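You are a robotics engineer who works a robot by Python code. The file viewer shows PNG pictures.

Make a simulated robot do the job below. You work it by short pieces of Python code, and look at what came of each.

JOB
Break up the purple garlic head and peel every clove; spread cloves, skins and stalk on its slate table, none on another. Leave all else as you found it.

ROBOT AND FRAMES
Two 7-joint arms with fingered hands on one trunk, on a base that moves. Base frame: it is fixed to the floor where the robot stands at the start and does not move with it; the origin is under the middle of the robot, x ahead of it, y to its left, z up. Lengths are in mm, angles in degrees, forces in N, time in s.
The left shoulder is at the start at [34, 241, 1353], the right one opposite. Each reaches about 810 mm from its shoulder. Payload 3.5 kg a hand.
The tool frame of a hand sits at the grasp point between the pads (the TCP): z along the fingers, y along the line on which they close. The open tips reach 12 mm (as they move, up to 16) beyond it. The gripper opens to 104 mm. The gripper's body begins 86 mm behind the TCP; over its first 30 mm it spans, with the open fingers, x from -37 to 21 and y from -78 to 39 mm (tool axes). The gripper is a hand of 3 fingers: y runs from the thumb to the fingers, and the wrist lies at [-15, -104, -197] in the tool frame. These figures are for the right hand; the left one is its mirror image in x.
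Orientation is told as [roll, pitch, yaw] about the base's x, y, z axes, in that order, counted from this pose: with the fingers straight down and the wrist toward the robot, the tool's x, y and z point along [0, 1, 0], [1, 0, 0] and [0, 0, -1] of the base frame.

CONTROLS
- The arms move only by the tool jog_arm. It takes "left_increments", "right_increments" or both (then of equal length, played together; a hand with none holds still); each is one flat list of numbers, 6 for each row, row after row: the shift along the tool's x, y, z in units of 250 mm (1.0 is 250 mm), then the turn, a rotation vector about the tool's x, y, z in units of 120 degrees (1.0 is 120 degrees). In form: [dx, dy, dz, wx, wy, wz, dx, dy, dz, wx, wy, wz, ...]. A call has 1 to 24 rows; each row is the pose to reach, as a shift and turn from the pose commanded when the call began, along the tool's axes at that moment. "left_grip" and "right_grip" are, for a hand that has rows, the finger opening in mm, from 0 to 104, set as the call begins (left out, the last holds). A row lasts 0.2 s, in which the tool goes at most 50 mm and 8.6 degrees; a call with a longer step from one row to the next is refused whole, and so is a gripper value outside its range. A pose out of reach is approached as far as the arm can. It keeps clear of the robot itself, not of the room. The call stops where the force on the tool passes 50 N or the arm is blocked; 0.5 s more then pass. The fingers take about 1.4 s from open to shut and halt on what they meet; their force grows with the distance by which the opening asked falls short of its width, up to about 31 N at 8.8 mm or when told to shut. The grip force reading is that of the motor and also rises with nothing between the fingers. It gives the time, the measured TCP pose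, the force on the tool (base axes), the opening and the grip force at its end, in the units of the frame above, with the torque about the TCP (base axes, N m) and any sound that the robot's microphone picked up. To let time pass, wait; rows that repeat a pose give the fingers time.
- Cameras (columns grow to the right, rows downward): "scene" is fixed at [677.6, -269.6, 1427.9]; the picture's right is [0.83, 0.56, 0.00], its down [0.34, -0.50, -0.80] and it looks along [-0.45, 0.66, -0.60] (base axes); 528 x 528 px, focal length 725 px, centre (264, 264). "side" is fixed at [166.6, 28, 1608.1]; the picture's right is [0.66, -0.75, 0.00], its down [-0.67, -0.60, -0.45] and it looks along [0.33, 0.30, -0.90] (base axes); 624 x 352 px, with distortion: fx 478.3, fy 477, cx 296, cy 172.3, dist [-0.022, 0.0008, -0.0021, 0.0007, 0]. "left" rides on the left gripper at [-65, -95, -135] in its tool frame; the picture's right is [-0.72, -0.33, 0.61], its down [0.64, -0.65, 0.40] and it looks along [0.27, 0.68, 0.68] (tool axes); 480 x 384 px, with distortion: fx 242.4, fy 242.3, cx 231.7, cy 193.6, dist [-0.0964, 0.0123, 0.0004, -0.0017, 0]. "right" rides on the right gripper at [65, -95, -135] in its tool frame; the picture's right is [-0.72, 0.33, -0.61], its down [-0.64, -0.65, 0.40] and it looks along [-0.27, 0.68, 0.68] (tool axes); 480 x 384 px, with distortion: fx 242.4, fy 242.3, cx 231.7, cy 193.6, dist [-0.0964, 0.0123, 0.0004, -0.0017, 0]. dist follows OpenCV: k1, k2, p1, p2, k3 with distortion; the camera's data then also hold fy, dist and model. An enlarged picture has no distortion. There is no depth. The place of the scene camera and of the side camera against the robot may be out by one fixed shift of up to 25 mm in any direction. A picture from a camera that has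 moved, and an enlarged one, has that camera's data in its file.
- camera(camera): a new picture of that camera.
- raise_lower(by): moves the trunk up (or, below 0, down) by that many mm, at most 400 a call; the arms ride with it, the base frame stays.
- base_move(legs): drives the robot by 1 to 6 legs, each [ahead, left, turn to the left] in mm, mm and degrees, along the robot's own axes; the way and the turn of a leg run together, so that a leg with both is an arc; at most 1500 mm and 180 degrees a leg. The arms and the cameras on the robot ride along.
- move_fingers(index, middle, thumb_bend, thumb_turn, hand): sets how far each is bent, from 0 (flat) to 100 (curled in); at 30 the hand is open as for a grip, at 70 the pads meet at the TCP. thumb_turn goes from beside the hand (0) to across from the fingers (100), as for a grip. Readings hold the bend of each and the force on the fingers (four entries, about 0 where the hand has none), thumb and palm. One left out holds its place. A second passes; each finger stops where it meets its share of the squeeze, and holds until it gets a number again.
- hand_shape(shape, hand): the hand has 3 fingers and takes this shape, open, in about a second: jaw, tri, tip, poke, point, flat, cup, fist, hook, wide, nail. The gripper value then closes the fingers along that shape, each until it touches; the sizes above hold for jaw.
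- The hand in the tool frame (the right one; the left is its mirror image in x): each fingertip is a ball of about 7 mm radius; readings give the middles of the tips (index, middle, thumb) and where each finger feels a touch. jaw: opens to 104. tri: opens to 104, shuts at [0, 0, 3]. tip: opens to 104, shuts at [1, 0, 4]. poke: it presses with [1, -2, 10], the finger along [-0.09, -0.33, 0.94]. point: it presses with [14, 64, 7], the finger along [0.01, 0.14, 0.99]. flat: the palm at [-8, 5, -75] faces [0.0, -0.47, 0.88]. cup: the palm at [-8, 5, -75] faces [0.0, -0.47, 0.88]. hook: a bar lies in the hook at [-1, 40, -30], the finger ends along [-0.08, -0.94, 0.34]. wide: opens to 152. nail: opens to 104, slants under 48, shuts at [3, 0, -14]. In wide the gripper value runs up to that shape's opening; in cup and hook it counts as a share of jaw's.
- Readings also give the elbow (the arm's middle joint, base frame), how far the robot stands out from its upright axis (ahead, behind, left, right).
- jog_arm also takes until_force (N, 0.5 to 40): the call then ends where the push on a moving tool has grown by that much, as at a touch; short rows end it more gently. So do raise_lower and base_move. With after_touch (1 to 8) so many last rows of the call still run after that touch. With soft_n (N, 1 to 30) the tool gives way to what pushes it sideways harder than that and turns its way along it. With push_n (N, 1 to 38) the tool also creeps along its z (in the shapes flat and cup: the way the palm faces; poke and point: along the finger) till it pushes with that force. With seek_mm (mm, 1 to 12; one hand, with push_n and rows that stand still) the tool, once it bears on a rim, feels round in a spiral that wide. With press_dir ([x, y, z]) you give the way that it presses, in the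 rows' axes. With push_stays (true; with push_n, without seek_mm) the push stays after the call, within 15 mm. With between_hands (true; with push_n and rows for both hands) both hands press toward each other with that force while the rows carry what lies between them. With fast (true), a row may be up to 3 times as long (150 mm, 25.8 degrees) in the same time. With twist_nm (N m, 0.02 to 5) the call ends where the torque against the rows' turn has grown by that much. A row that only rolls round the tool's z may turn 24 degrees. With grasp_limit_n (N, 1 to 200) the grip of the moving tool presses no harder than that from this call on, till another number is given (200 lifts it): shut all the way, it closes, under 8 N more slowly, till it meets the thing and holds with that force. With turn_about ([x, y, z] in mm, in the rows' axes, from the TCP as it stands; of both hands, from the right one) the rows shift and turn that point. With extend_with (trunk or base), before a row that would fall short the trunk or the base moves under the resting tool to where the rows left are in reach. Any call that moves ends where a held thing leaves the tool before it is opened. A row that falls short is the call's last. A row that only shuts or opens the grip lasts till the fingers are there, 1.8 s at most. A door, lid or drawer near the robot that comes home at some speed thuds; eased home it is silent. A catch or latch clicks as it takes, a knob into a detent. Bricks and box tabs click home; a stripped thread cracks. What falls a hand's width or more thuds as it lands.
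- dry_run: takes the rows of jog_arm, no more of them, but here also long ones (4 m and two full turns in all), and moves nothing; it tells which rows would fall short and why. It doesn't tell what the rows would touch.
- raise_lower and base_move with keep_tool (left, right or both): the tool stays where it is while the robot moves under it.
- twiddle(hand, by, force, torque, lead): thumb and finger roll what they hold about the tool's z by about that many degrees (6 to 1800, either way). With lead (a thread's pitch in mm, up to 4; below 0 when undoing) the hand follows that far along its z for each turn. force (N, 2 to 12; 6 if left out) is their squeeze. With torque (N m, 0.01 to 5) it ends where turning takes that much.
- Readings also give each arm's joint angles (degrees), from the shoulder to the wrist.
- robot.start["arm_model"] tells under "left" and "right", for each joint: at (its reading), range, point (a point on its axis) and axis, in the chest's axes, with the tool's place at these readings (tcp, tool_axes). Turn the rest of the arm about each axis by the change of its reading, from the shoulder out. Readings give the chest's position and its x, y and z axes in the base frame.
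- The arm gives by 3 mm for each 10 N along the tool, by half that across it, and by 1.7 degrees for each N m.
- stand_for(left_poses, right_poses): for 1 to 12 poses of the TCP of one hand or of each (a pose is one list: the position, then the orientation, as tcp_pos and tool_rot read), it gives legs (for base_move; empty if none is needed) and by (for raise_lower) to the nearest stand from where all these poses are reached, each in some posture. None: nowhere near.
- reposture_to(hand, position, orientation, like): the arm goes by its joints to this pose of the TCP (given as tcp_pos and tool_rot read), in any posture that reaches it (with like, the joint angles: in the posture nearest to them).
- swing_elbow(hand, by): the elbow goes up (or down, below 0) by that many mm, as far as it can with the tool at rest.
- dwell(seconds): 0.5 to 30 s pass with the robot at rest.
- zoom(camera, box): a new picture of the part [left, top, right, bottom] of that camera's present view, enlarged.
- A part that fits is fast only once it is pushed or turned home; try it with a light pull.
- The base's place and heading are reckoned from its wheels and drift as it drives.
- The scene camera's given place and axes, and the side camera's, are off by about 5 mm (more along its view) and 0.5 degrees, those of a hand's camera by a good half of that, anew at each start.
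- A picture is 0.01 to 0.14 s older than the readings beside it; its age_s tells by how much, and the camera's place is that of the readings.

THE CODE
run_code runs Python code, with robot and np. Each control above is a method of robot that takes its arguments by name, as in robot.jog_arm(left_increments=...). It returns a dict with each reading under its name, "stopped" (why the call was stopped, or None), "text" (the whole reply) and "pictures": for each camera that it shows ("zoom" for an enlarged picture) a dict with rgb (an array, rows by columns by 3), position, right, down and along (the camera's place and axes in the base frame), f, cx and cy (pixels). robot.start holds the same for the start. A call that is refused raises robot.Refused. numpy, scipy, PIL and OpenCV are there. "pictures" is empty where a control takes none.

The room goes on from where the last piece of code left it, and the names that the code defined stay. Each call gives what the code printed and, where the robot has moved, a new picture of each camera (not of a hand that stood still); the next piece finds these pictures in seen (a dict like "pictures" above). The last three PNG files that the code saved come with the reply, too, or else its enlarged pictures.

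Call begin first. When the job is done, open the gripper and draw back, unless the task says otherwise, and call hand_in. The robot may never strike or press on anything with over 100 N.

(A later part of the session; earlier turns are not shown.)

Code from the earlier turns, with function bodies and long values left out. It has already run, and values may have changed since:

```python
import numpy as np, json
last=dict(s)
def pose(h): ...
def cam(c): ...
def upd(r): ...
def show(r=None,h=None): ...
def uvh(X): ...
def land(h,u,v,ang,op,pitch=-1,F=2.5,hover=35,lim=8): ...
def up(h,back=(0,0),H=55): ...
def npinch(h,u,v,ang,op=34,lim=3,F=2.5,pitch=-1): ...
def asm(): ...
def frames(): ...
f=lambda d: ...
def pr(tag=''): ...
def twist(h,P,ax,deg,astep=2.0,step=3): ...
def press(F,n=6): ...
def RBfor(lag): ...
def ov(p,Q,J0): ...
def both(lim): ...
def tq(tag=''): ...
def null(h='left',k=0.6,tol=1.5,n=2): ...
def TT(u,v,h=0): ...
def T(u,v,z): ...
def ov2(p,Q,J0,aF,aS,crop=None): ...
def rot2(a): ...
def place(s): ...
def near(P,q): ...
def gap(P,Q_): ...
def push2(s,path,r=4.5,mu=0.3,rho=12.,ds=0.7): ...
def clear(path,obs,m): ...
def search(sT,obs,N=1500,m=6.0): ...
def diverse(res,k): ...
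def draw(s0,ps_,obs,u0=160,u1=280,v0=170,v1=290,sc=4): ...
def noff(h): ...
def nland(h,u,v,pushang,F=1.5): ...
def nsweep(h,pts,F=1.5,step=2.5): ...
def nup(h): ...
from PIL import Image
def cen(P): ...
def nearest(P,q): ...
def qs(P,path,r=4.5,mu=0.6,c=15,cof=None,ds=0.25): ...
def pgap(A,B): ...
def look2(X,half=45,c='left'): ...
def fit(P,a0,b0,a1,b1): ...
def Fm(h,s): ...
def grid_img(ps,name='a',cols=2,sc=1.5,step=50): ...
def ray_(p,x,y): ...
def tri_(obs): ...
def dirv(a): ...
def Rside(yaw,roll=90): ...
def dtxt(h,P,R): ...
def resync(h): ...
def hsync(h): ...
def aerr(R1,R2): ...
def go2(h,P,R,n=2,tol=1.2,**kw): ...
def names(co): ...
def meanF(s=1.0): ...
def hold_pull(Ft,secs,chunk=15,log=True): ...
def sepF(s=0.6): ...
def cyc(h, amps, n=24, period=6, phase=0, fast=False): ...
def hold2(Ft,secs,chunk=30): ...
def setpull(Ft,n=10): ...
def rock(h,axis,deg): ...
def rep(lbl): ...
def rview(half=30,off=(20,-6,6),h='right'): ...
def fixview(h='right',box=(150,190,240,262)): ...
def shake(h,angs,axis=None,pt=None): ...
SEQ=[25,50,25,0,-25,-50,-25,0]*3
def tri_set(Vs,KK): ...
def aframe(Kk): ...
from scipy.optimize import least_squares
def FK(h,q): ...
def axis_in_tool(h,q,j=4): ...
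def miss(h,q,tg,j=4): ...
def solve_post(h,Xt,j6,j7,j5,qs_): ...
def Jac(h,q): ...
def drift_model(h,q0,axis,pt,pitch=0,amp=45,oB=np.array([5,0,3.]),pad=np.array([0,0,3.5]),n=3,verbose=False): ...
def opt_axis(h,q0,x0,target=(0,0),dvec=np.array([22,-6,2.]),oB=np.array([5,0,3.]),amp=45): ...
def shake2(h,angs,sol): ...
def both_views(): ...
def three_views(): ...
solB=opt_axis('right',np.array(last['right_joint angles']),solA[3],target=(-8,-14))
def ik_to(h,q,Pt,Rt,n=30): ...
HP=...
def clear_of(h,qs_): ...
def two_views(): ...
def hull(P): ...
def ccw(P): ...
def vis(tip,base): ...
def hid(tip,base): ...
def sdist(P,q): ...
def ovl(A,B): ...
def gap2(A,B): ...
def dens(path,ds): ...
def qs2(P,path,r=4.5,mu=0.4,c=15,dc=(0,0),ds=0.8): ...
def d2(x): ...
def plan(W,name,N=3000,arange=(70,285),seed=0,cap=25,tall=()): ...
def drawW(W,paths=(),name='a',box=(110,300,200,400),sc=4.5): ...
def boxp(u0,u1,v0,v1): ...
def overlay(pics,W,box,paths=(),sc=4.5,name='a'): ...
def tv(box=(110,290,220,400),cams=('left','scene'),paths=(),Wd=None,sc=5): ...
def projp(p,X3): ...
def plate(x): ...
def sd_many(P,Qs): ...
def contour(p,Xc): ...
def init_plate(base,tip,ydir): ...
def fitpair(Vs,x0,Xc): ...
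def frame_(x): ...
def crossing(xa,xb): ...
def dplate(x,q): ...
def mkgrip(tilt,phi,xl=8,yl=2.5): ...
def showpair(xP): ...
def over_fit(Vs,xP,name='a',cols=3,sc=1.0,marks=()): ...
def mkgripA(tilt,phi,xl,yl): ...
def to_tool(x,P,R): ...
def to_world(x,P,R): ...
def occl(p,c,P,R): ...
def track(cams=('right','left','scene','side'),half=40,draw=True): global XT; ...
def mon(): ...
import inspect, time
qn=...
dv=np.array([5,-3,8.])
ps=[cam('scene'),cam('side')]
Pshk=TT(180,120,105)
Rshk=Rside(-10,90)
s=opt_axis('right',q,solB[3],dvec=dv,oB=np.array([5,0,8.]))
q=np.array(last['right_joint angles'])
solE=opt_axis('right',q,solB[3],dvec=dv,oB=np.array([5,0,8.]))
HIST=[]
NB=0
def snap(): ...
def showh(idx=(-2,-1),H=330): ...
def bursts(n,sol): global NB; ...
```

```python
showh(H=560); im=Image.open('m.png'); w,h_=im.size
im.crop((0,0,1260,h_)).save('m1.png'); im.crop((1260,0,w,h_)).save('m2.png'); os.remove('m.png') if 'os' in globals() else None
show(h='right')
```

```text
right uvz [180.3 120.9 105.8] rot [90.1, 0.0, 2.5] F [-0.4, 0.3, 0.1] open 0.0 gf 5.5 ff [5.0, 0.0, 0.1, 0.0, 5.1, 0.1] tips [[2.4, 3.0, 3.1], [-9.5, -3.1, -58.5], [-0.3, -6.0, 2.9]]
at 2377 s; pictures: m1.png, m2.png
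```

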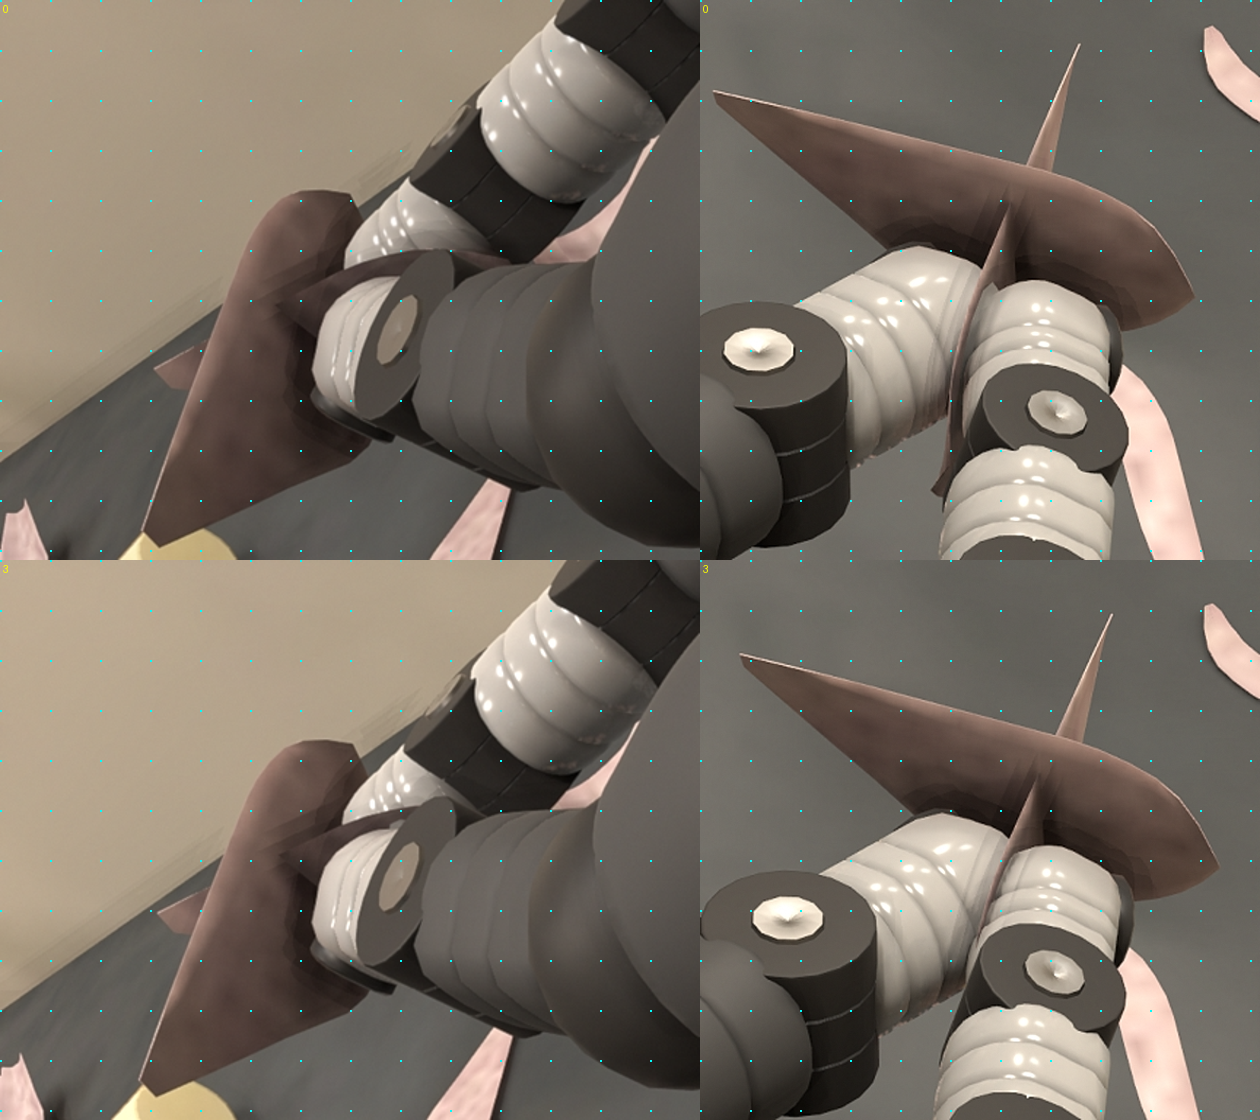

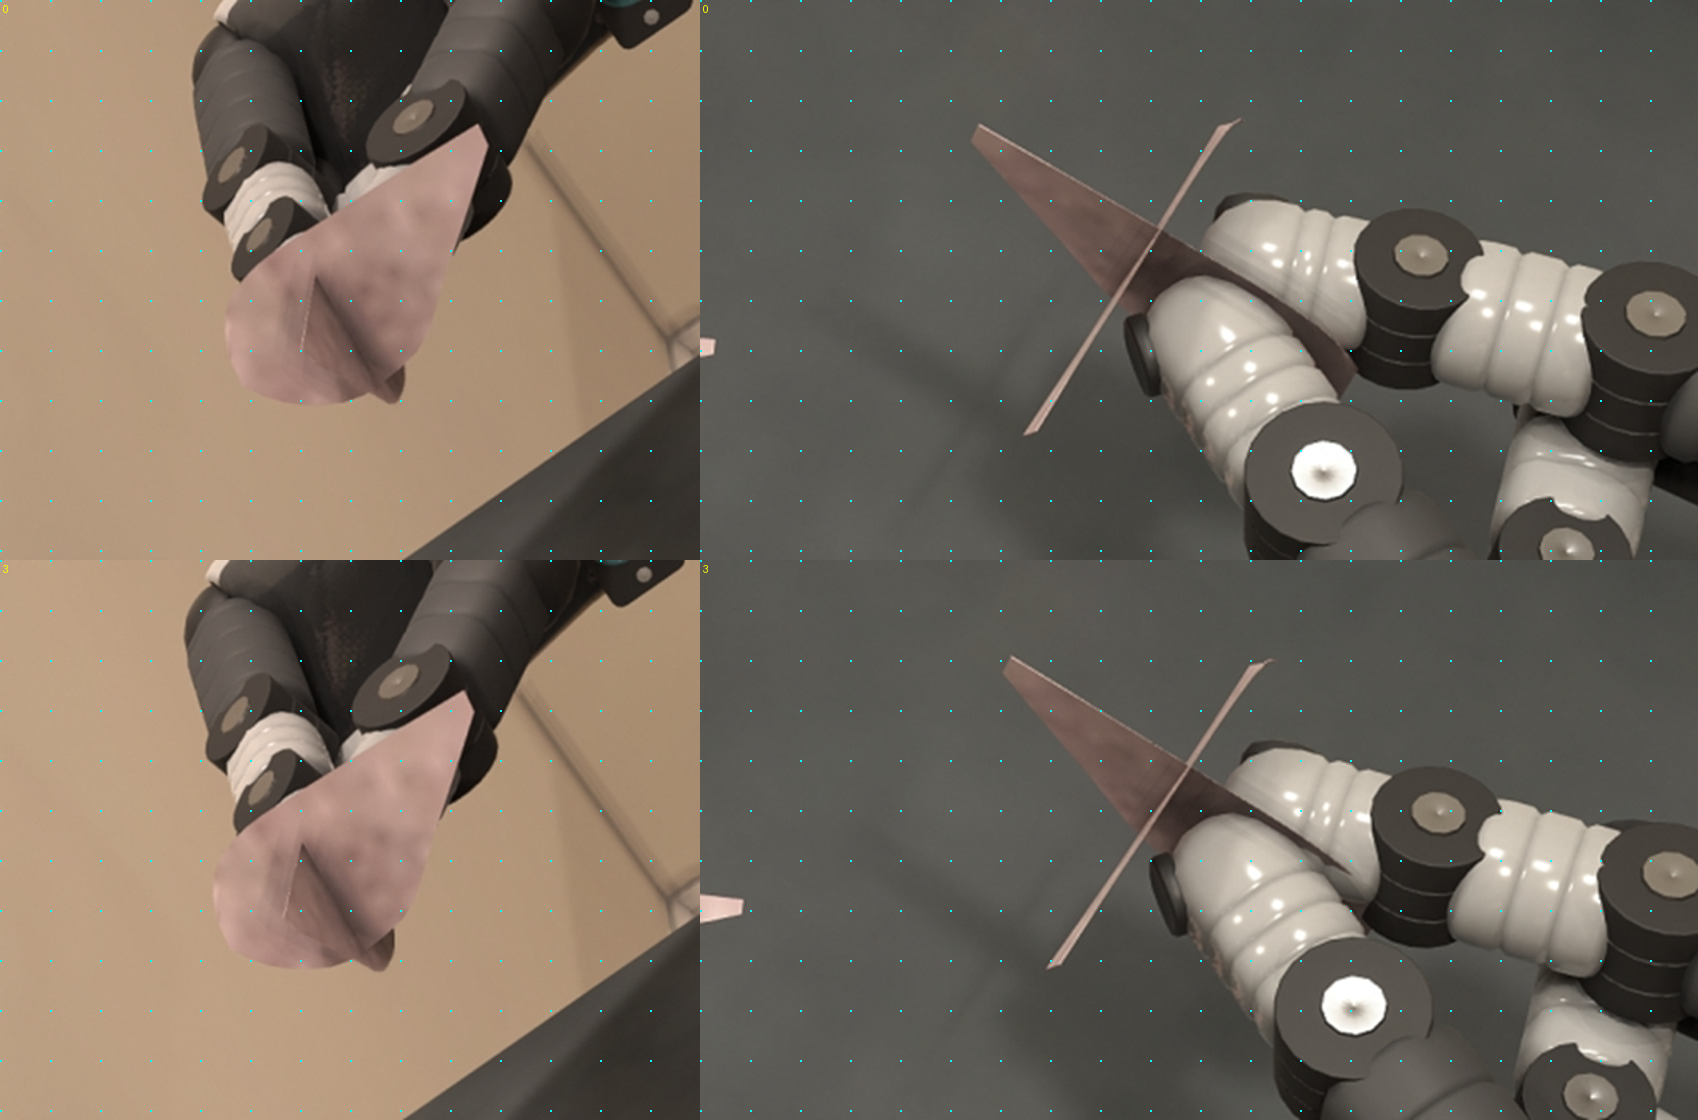

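```python
def opt3(h,q0,x0,target=(0,0,0),dvec=np.array([5,-3,8.]),oB=np.array([5,0,8.]),amp=45,wy=1.0,wp=0.15,pr=True):
    def unpack(x):
        a_=np.array([x[0],x[1],1.]); a_/=np.linalg.norm(a_); return a_,np.array([x[2],x[3],0.]),x[4]
    def res_(x):
        a_,pt,pi_=unpack(x); dm,qd,qs_=drift_model(h,q0,a_,pt,pi_,amp=amp,oB=oB,n=2)
        return np.r_[dm[0]-target[0],dm[2]-target[2],wy*(dm[1]-target[1]),6*qd[:4],np.maximum(qd[4:]-1.05,0)*30,0.05*x[2],0.05*x[3],wp*x[4]]
    s_=least_squares(res_,x0,x_scale=[0.1,0.1,20,20,20],max_nfev=30)
    a_,pt,pi_=unpack(s_.x); dm,qd,qs_=drift_model(h,q0,a_,pt,pi_,amp=amp,oB=oB)
    dl=dvec-a_*(dvec@a_)
    if pr: print('axis',a_.round(2),'pt',pt.round(),'pitch',round(pi_),'drift',dm.round(),'qd',qd.round(2),'lock',dl.round(),'cost',round(s_.cost))
    return a_,pt,pi_,s_.x
qn=np.array(last['right_joint angles'])
t0=time.time()
for (yaw,roll) in [(-10,90),(-25,90),(-40,90),(-25,75),(-40,80),(-40,60),(-60,60)]:
    q=ik_to('right',qn,TT(180,120,105),Rside(yaw,roll)); print((yaw,roll),q.round())
    s=opt3('right',q,np.array([0,0.45,60,-5,0.]))
    clear_of('right',drift_model('right',q,*s[:3],amp=50)[2])
print(time.time()-t0)
```

```text
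(-10, 90) [ 10.  38. -46.  86.  14.  25. 108.]
axis [-0.03  0.54  0.84] pt [ 76. -78.   0.] pitch 36 drift [0. 0. 1.] qd [0.13 0.25 0.27 0.43 0.35 0.17 0.49] lock [ 5. -6.  4.] cost 36
[  5.  28. -52.  87.  31.  20. 130.] [141. 197.  81.] lowest -9 wrist [-14.  37.  59.] elbow [-190. -134.  193.]
[  7.  50. -34. 104.  -1.  19.  84.] [186.  76. 183.] lowest 141 wrist [  57. -107.  191.] elbow [-181. -234.  266.]
(-25, 90) [ -6.  25. -28.  94.  15.  15.  93.]
axis [-0.04  0.49  0.87] pt [ 76. -36.   0.] pitch 20 drift [-0.  1.  1.] qd [0.14 0.24 0.14 0.27 0.36 0.28 0.42] lock [ 5. -6.  3.] cost 17
[-11.  14. -30.  98.  33.   4. 111.] [154. 186. 108.] lowest 21 wrist [-35.  67.  97.] elbow [-266.  -70.  176.]
[ -5.  35. -21. 104.  -3.  15.  72.] [194.  73. 157.] lowest 112 wrist [ 26. -75. 154.] elbow [-227. -176.  214.]
(-40, 90) [-15.   5. -15.  97.  11.  12.  79.]
axis [-0.04  0.43  0.9 ] pt [59. -8.  0.] pitch 4 drift [0. 0. 0.] qd [0.13 0.24 0.07 0.19 0.38 0.35 0.42] lock [ 5. -5.  3.] cost 7
[-21.  -6. -16. 104.  30.  -3.  98.] [164. 165. 121.] lowest 37 wrist [-49.  94. 120.] elbow [-312.   25.  184.]
[-13.  14. -12. 101.  -8.  15.  59.] [195.  80. 131.] lowest 84 wrist [ -3. -23. 118.] elbow [-269.  -82.  179.]
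(-25, 75) [ -8.  26. -25. 106.   8.  -7.  92.]
axis [0.09 0.47 0.88] pt [ 56. -17.   0.] pitch 16 drift [1. 0. 1.] qd [0.07 0.18 0.05 0.15 0.43 0.22 0.42] lock [ 4. -6.  3.] cost 9
[-10.  18. -25. 107.  29. -16. 112.] [161. 168. 106.] lowest 36 wrist [-13.  33. 141.] elbow [-260.  -93.  180.]
[ -6.  33. -22. 111. -14.  -3.  71.] [194.  88. 143.] lowest 105 wrist [ 14. -41. 177.] elbow [-234. -167.  209.]
(-40, 80) [-17.   3. -12. 105.   3.  -3.  80.]
axis [0.05 0.45 0.89] pt [45. -2.  0.] pitch 2 drift [0. 0. 0.] qd [0.07 0.18 0.03 0.1  0.42 0.27 0.42] lock [ 5. -6.  3.] cost 3
[-20.  -5. -12. 109.  23. -15. 100.] [168. 154. 117.] lowest 43 wrist [-38.  71. 141.] elbow [-310.   20.  183.]
[-15.  10. -12. 108. -18.   2.  59.] [193.  90. 125.] lowest 85 wrist [-12.   3. 142.] elbow [-282.  -60.  177.]
(-40, 60) [-14.   6. -17. 117. -14. -34.  86.]
axis [0.13 0.44 0.89] pt [30.  6.  0.] pitch 9 drift [0. 3. 6.] qd [0.09 0.29 0.16 0.04 0.38 0.2  0.4 ] lock [ 4. -6.  2.] cost 26
[-16.  -8. -10. 117.   4. -43. 105.] [181. 146. 111.] lowest 58 wrist [ -8.  65. 199.] elbow [-286.   36.  178.]
[-11.  20. -25. 119. -32. -29.  67.] [185.  98. 119.] lowest 86 wrist [-16.  33. 194.] elbow [-260. -103.  183.]
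(-60, 60) [-23. -31.  -6. 114. -38. -21.  79.]
axis [0.1  0.4  0.91] pt [14. 14.  0.] pitch -12 drift [0. 1. 2.] qd [0.08 0.32 0.12 0.11 0.45 0.25 0.37] lock [ 4. -6.  2.] cost 6
[-25. -42.  -2. 119. -16. -33.  96.] [175. 129. 121.] lowest 69 wrist [-27. 121. 218.] elbow [-295.  190.  259.]
[-19. -17. -10. 111. -56. -16.  61.] [190. 104. 100.] lowest 66 wrist [-22. 102. 171.] elbow [-300.   80.  193.]
5.502028226852417
at 2377 s; pictures: none, as the robot has not moved
```

```python
robot_r=robot.dwell(seconds=2); upd(robot_r); print(last['right_fingertips'])
Pshk=TT(180,125,105); Rshk=Rside(-38,90)
print(go2('right',Pshk,Rshk,step=15,astep=4))
q=np.array(last['right_joint angles']); print(q,last['right_fingertips'])
solF=opt3('right',q,np.array([0,0.45,60,-5,0.]),target=(0,-5,0))
qs_=drift_model('right',q,*solF[:3],amp=50)[2]; clear_of('right',qs_)
def lowest(h,qs_): return min(uvh(FK(h,q)[0]+FK(h,q)[1]@p)[2] for q in qs_ for p in HP)
snap()
if lowest('right',qs_)>27:
    bursts(3,solF); snap(); showh()
else: print('too low'); showh()
```

```text
[[2.4, 3.0, 3.1], [-9.5, -3.1, -58.5], [-0.3, -6.0, 2.9]]
(np.float64(2.7), np.float64(0.3))
[-13.8   7.  -16.6  96.3  12.   12.   80. ] [[2.2, 4.1, 3.8], [-9.5, -3.1, -58.5], [-0.3, -6.0, 2.9]]
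axis [-0.04  0.46  0.89] pt [ 63. -11.   0.] pitch 9 drift [-0. -4.  2.] qd [0.11 0.24 0.08 0.2  0.38 0.3  0.41] lock [ 5. -6.  3.] cost 9
[-19.  -4. -18. 101.  30.   0.  99.] [167. 178. 121.] lowest 35 wrist [-44. 102. 114.] elbow [-302.   18.  180.]
[-12.  16. -13. 103.  -7.  13.  59.] [193.  84. 136.] lowest 89 wrist [ -3. -23. 127.] elbow [-268.  -92.  181.]
6 5.3 [5.0, 4.9] [-5.8, 22.8, -35.7, 96.3, 71.2, 25.2, 34.5] [[2.2, 4.1, 3.8], [-9.5, -3.1, -58.5], [0.1, -6.1, 3.5]] pop
at 2399 s; pictures: scene, right, side, m.png
```

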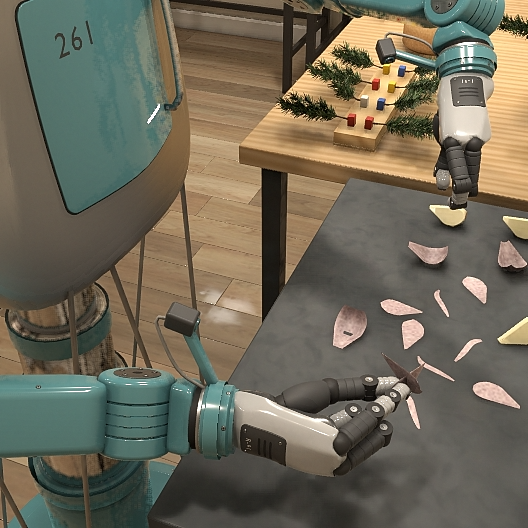

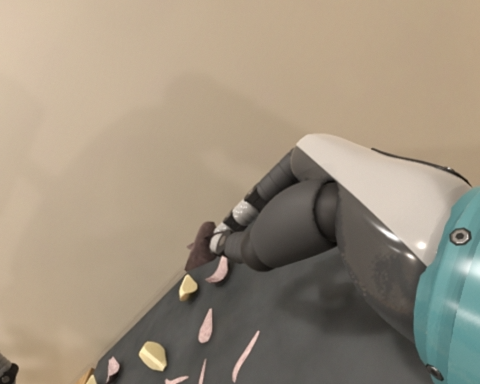

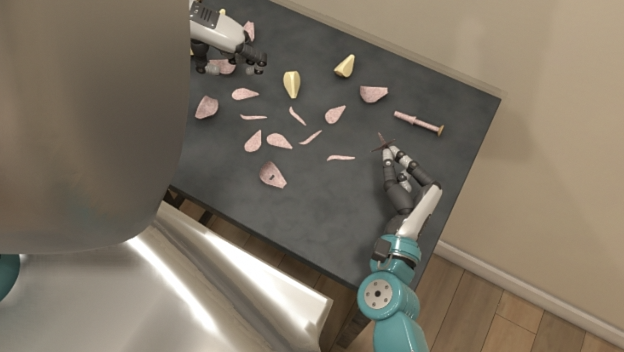

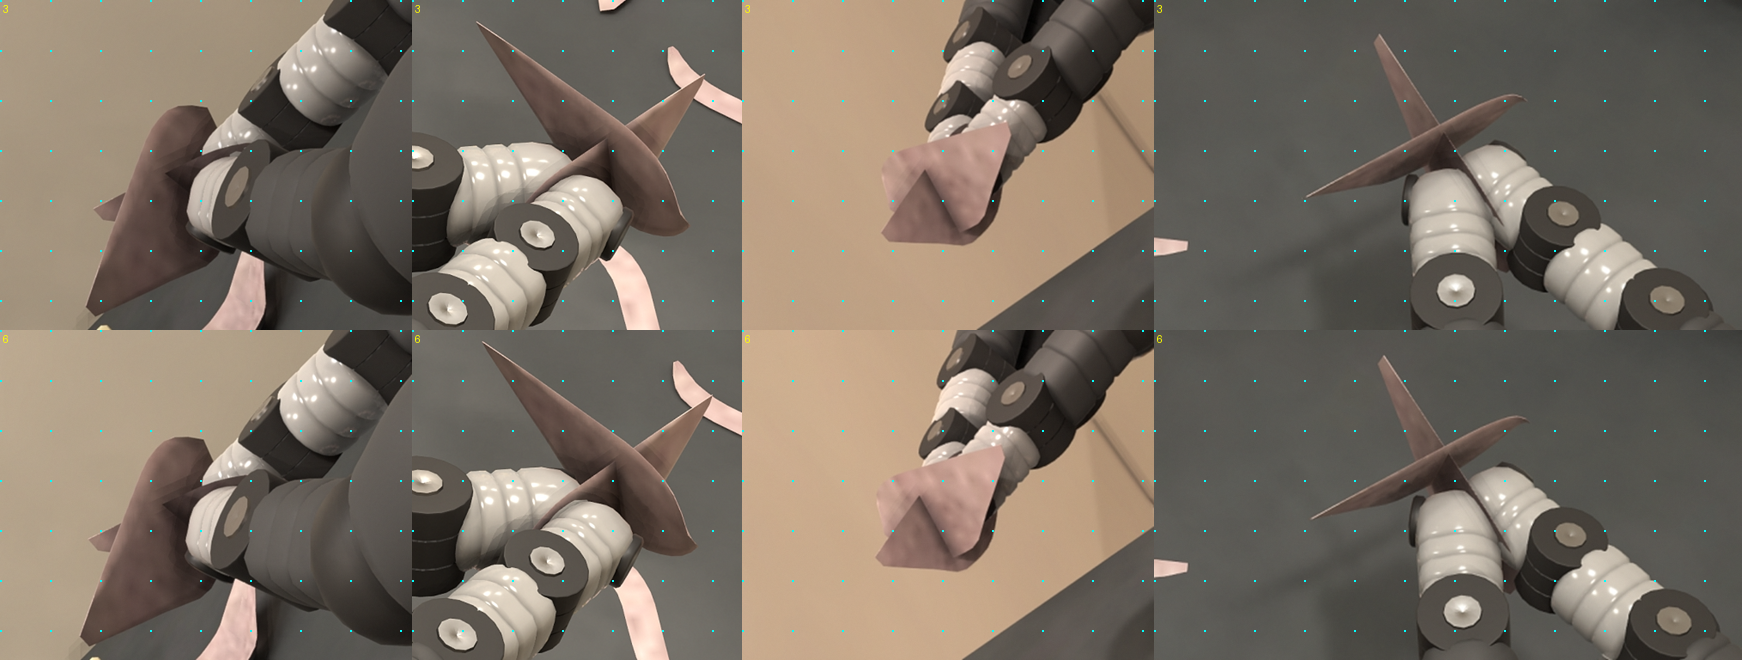

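```python
def bursts2(n,target=(0,0,0),dvec=np.array([5,-3,8.]),oB=np.array([5,0,8.]),wy=0.5):
    global NB,solF
    for i in range(n):
        q=np.array(last['right_joint angles'])
        solF=opt3('right',q,solF[3],target=target,dvec=dvec,oB=oB,wy=wy,pr=(i in (0,n-1)))
        qs_=drift_model('right',q,*solF[:3],amp=50)[2]; lo=lowest('right',qs_)
        if i in (0,n-1): clear_of('right',qs_)
        if lo<25: print('too low',lo); return False
        st,dt,ff=shake2('right',SEQ,solF); NB+=1
        if st or min(ff)<2: print('stop',NB,st,ff); return False
        Pm,Rq=pose('right')
        if np.linalg.norm(Pm-Pshk)>5 or aerr(Rq,Rshk)>2.5: go2('right',Pshk,Rshk,n=1)
    go2('right',Pshk,Rshk,n=1)
    print(NB,dt,ff,last['right_joint angles'],last['right_fingertips']); return True
bursts2(6); snap(); showh((1+1,-2,-1))
```

```text
axis [0.04 0.4  0.92] pt [ 8. -9.  0.] pitch 1 drift [-0.  1.  1.] qd [0.05 0.05 0.07 0.07 0.51 0.27 0.58] lock [ 5. -6.  2.] cost 2
[ -8.  21. -33.  99.  95.  13.  57.] [176. 134. 101.] lowest 17 wrist [-27.  42. 101.] elbow [-251. -106.  182.]
[ -5.  25. -36.  96.  50.  31.   6.] [180. 122. 113.] lowest 62 wrist [-18.  21.  88.] elbow [-235. -125.  187.]
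too low 17.122761866402243
at 2399 s; pictures: m.png
```

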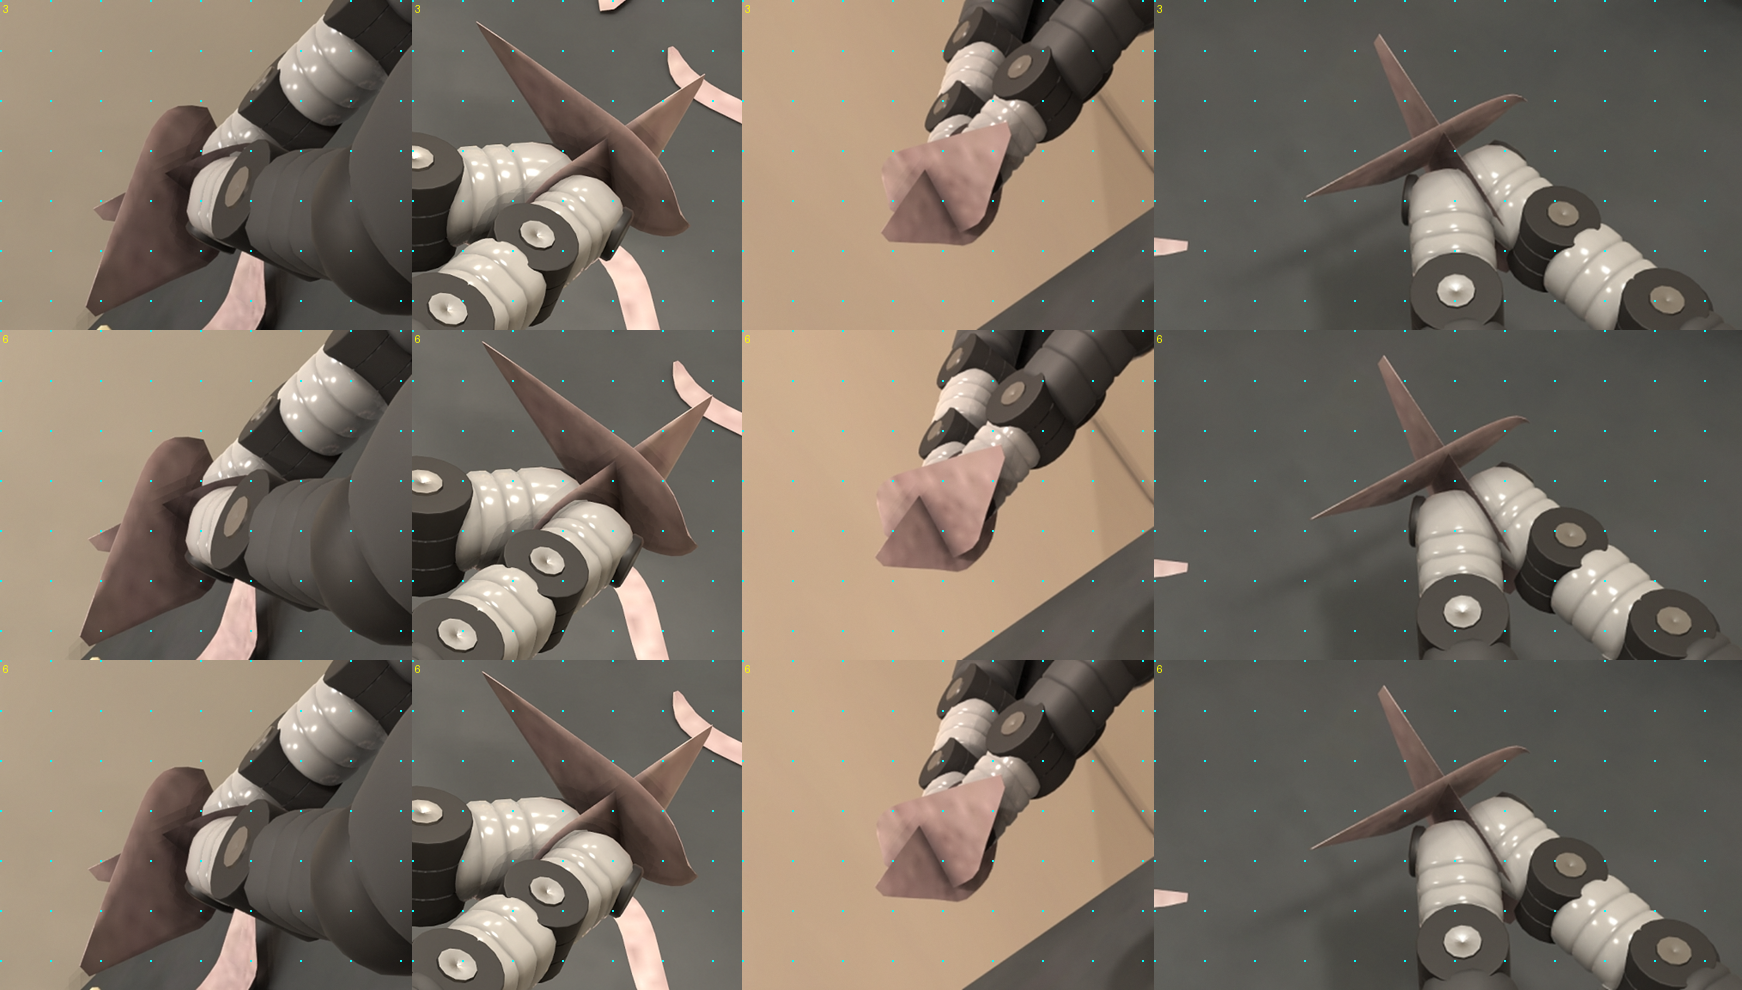

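```python
Pshk=TT(180,120,119); go2('right',Pshk,Rshk,n=1); snap()
bursts2(6); snap(); showh((2,-2,-1))
```

```text
axis [0.02 0.41 0.91] pt [ 11. -17.   0.] pitch 5 drift [-1.  1.  1.] qd [0.06 0.11 0.08 0.06 0.67 0.25 0.58] lock [ 5. -6.  2.] cost 3
[-10.  18. -30. 102. 102.  12.  47.] [176. 135. 110.] lowest 26 wrist [-29.  47. 110.] elbow [-261.  -94.  179.]
[ -8.  26. -32. 102.  54.  26.   3.] [177. 116. 134.] lowest 84 wrist [-21.  13. 113.] elbow [-247. -132.  191.]
too low 23.57360492509622
at 2405 s; pictures: scene, right, side, m.png
```

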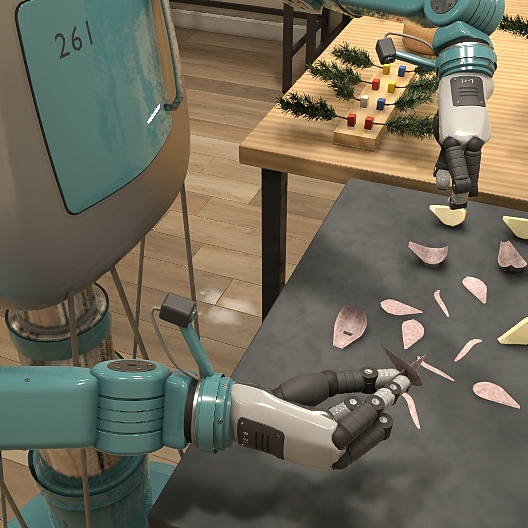

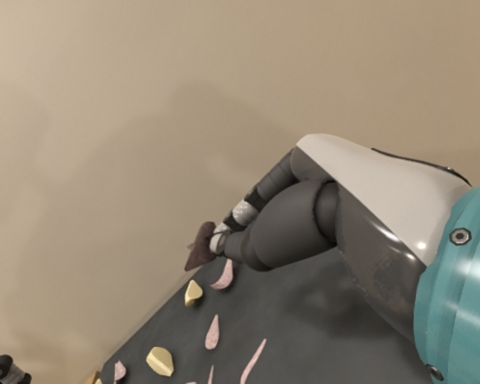

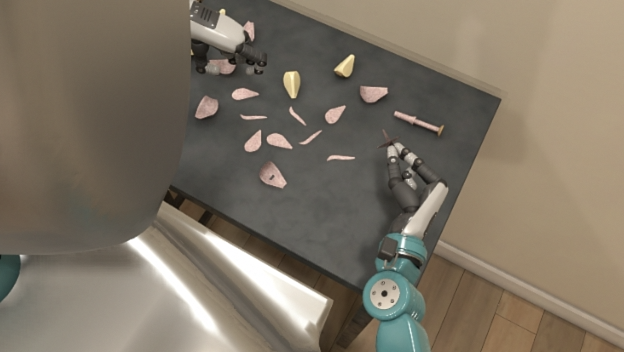

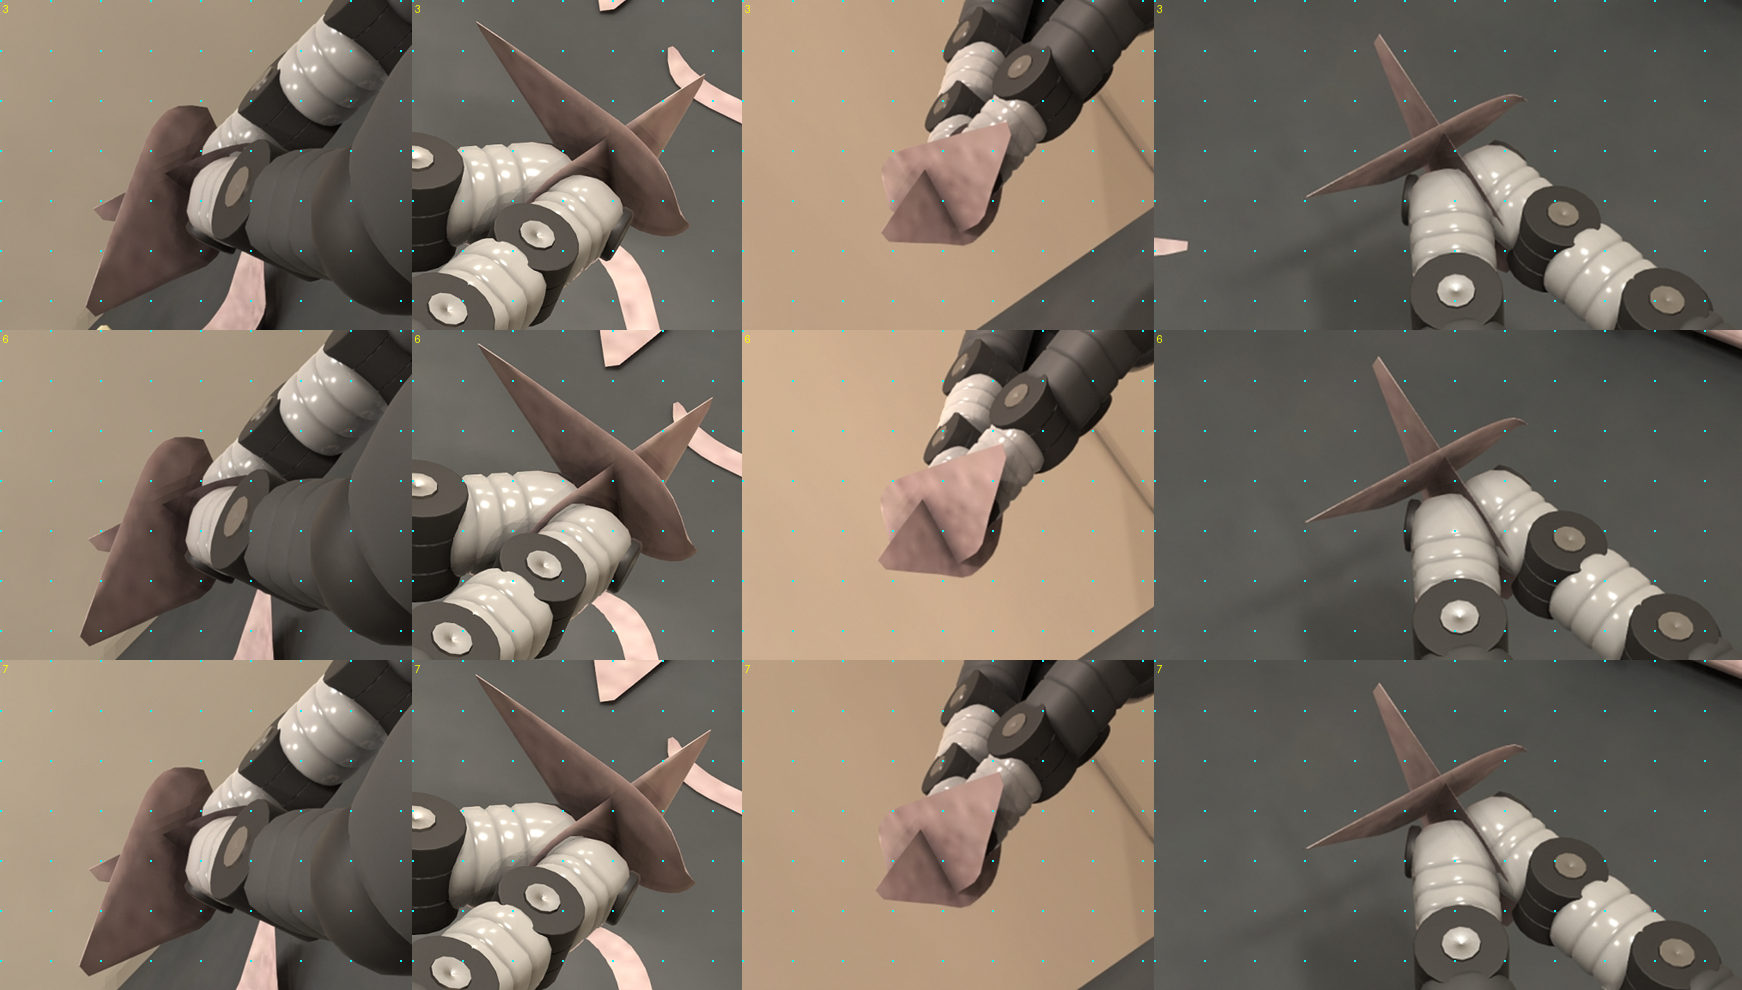

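```python
Pshk=TT(180,120,131); go2('right',Pshk,Rshk,n=1); snap()
t0=time.time(); bursts2(8); snap(); showh((2,-2,-1)); print(time.time()-t0)
```

```text
axis [0.01 0.43 0.9 ] pt [ 12. -28.   0.] pitch 11 drift [-1.  2.  1.] qd [0.05 0.18 0.08 0.13 0.83 0.24 0.57] lock [ 5. -6.  3.] cost 6
[-11.  14. -27. 102. 107.   9.  40.] [179. 141. 114.] lowest 30 wrist [-27.  55. 112.] elbow [-267.  -73.  175.]
[-12.  23. -26. 109.  53.  18.   0.] [171. 115. 154.] lowest 105 wrist [-27.  11. 137.] elbow [-267. -122.  190.]
axis [0.02 0.42 0.91] pt [ 13. -30.   0.] pitch 11 drift [-2.  2.  1.] qd [0.06 0.2  0.11 0.13 0.69 0.3  0.57] lock [ 5. -6.  2.] cost 6
[-12.  11. -25. 101. 101.   7.  43.] [180. 147. 114.] lowest 29 wrist [-27.  61. 110.] elbow [-271.  -60.  175.]
[-12.  22. -26. 108.  51.  19.   1.] [170. 120. 154.] lowest 105 wrist [-28.  19. 134.] elbow [-268. -115.  189.]
15 5.3 [4.7, 4.7] [-11.3, 17.7, -25.9, 103.2, 71.5, 15.5, 28.4] [[2.4, 3.1, 2.9], [-9.5, -3.1, -58.5], [0.5, -6.2, 1.0]]
50.09611392021179
at 2450 s; pictures: scene, right, side, m.png
```

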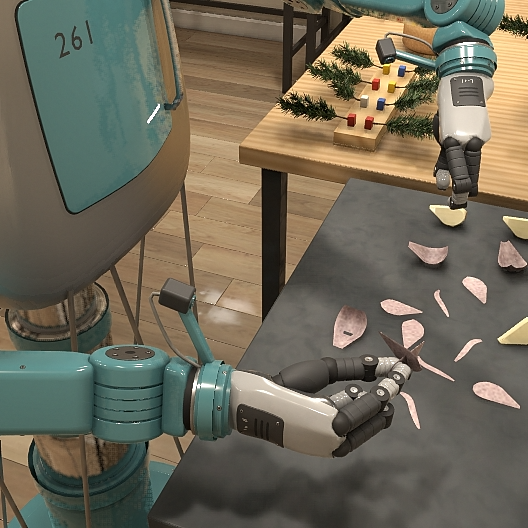

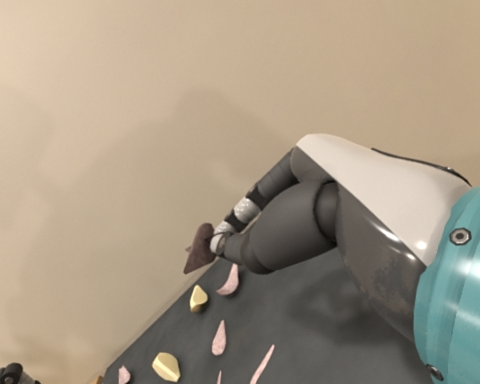

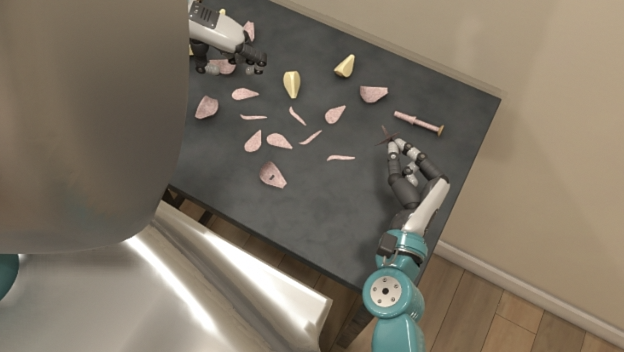

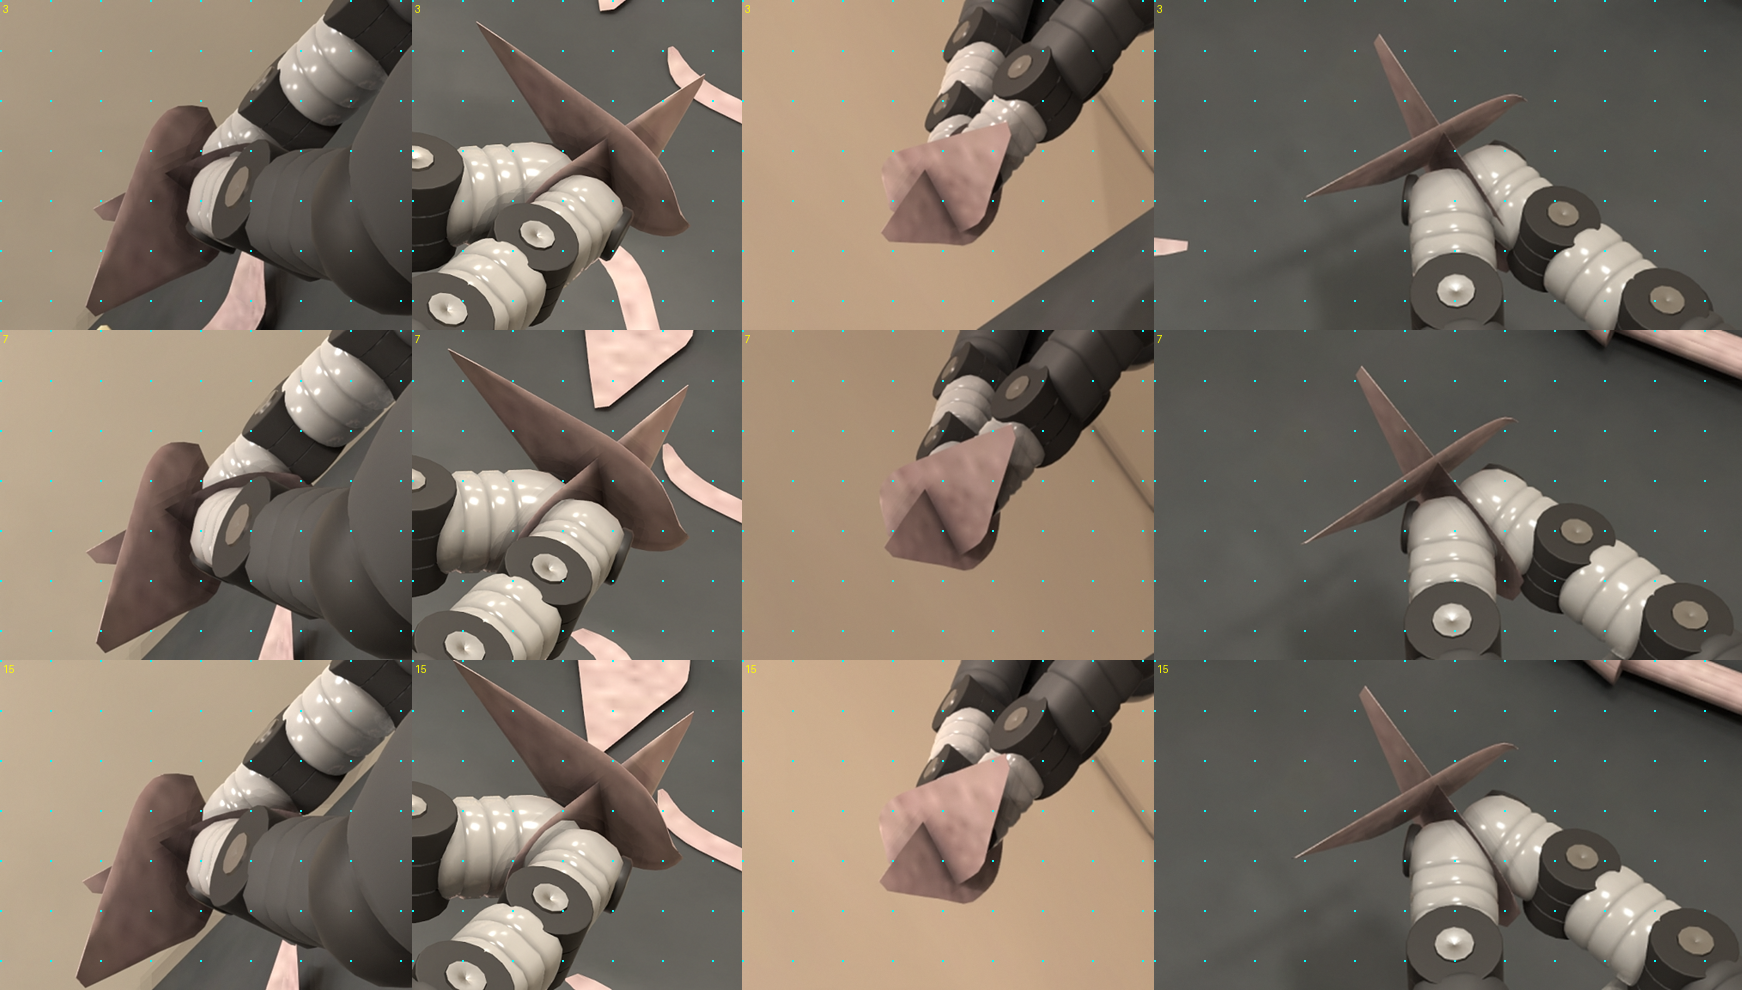

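```python
t0=time.time(); bursts2(15,dvec=np.array([7,-5,9.])); snap(); showh((2,-2,-1)); print(time.time()-t0)
```

```text
axis [0.02 0.43 0.9 ] pt [ 15. -35.   0.] pitch 15 drift [-3.  3.  1.] qd [0.07 0.25 0.13 0.16 0.73 0.32 0.56] lock [ 7. -8.  3.] cost 8
[-12.   9. -24. 100. 103.   5.  39.] [183. 149. 115.] lowest 30 wrist [-24.  63. 110.] elbow [-272.  -49.  174.]
[-14.  21. -24. 110.  51.  16.   1.] [169. 116. 162.] lowest 113 wrist [-30.  16. 143.] elbow [-275. -110.  189.]
axis [0.02 0.43 0.9 ] pt [ 13. -32.   0.] pitch 13 drift [-2.  2.  1.] qd [0.06 0.22 0.12 0.14 0.74 0.3  0.57] lock [ 7. -8.  3.] cost 7
[-12.  11. -25. 101. 103.   7.  40.] [180. 146. 114.] lowest 29 wrist [-26.  60. 110.] elbow [-271.  -60.  173.]
[-13.  22. -25. 110.  51.  18.   1.] [169. 116. 157.] lowest 108 wrist [-29.  15. 138.] elbow [-272. -116.  187.]
30 5.3 [4.4, 4.3] [-11.1, 18.9, -26.8, 103.6, 73.9, 15.8, 27.2] [[1.7, 3.0, 2.2], [-9.5, -3.1, -58.5], [0.0, -5.4, 2.2]]
85.22284150123596
at 2531 s; pictures: scene, side, m.png
```

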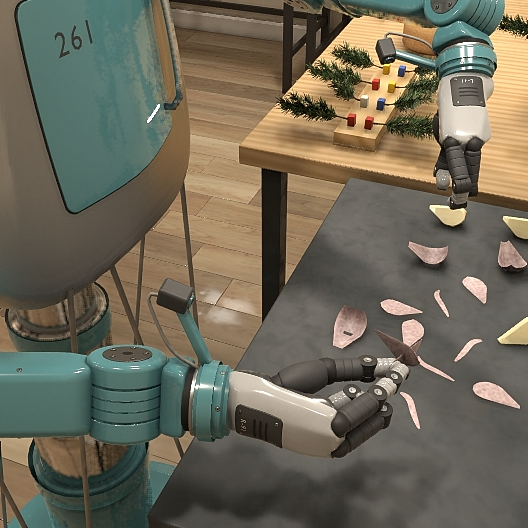

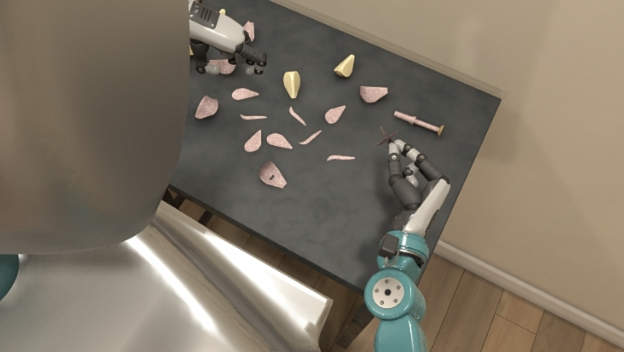

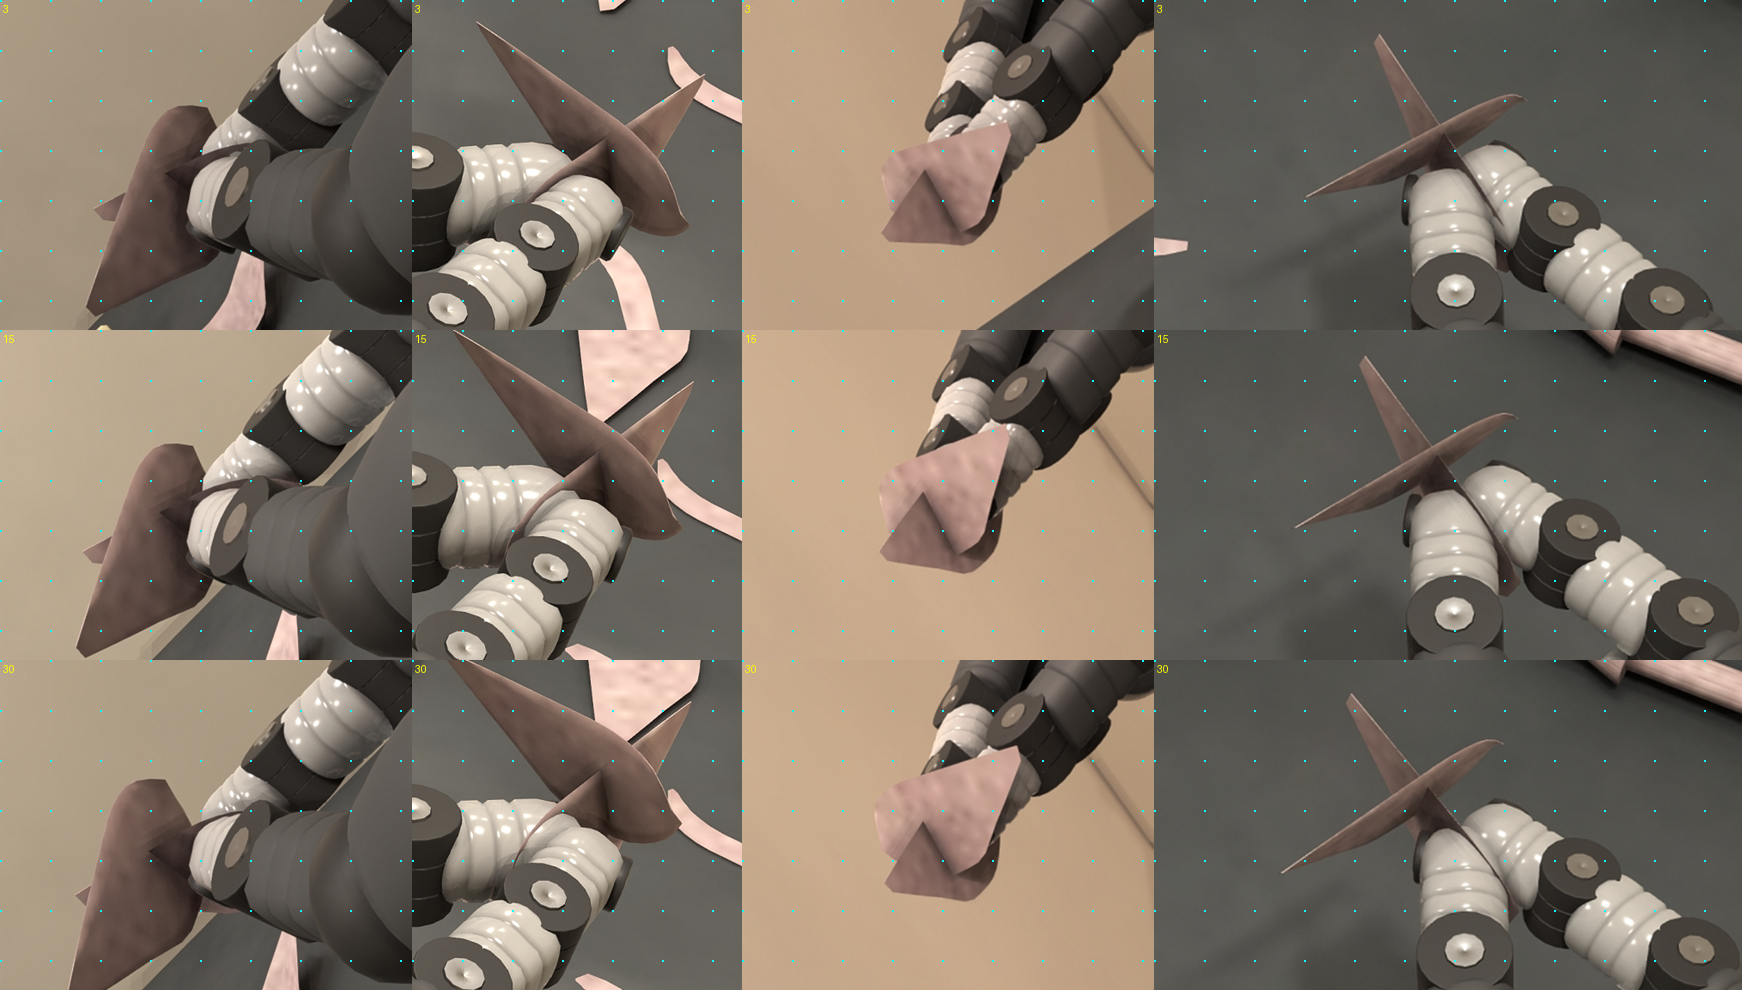

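```python
def big(idx,H=500):
    showh(idx,H=H); im=Image.open('m.png'); w,h_=im.size; c=int(H*480/384)+H
    im.crop((0,0,c,h_)).save('m1.png'); im.crop((c,0,w,h_)).save('m2.png'); os.remove('m.png')
import os
big((2,-1),560); show(h='right')
```

```text
right uvz [179.3 121.3 131.7] rot [89.7, 0.3, -25.7] F [0.3, -0.5, 0.0] open 0.0 gf 6.0 ff [4.4, 0.0, 0.0, 0.0, 4.3, 0.1] tips [[1.7, 3.0, 2.2], [-9.5, -3.1, -58.5], [0.0, -5.4, 2.2]]
at 2531 s; pictures: m1.png, m2.png
```

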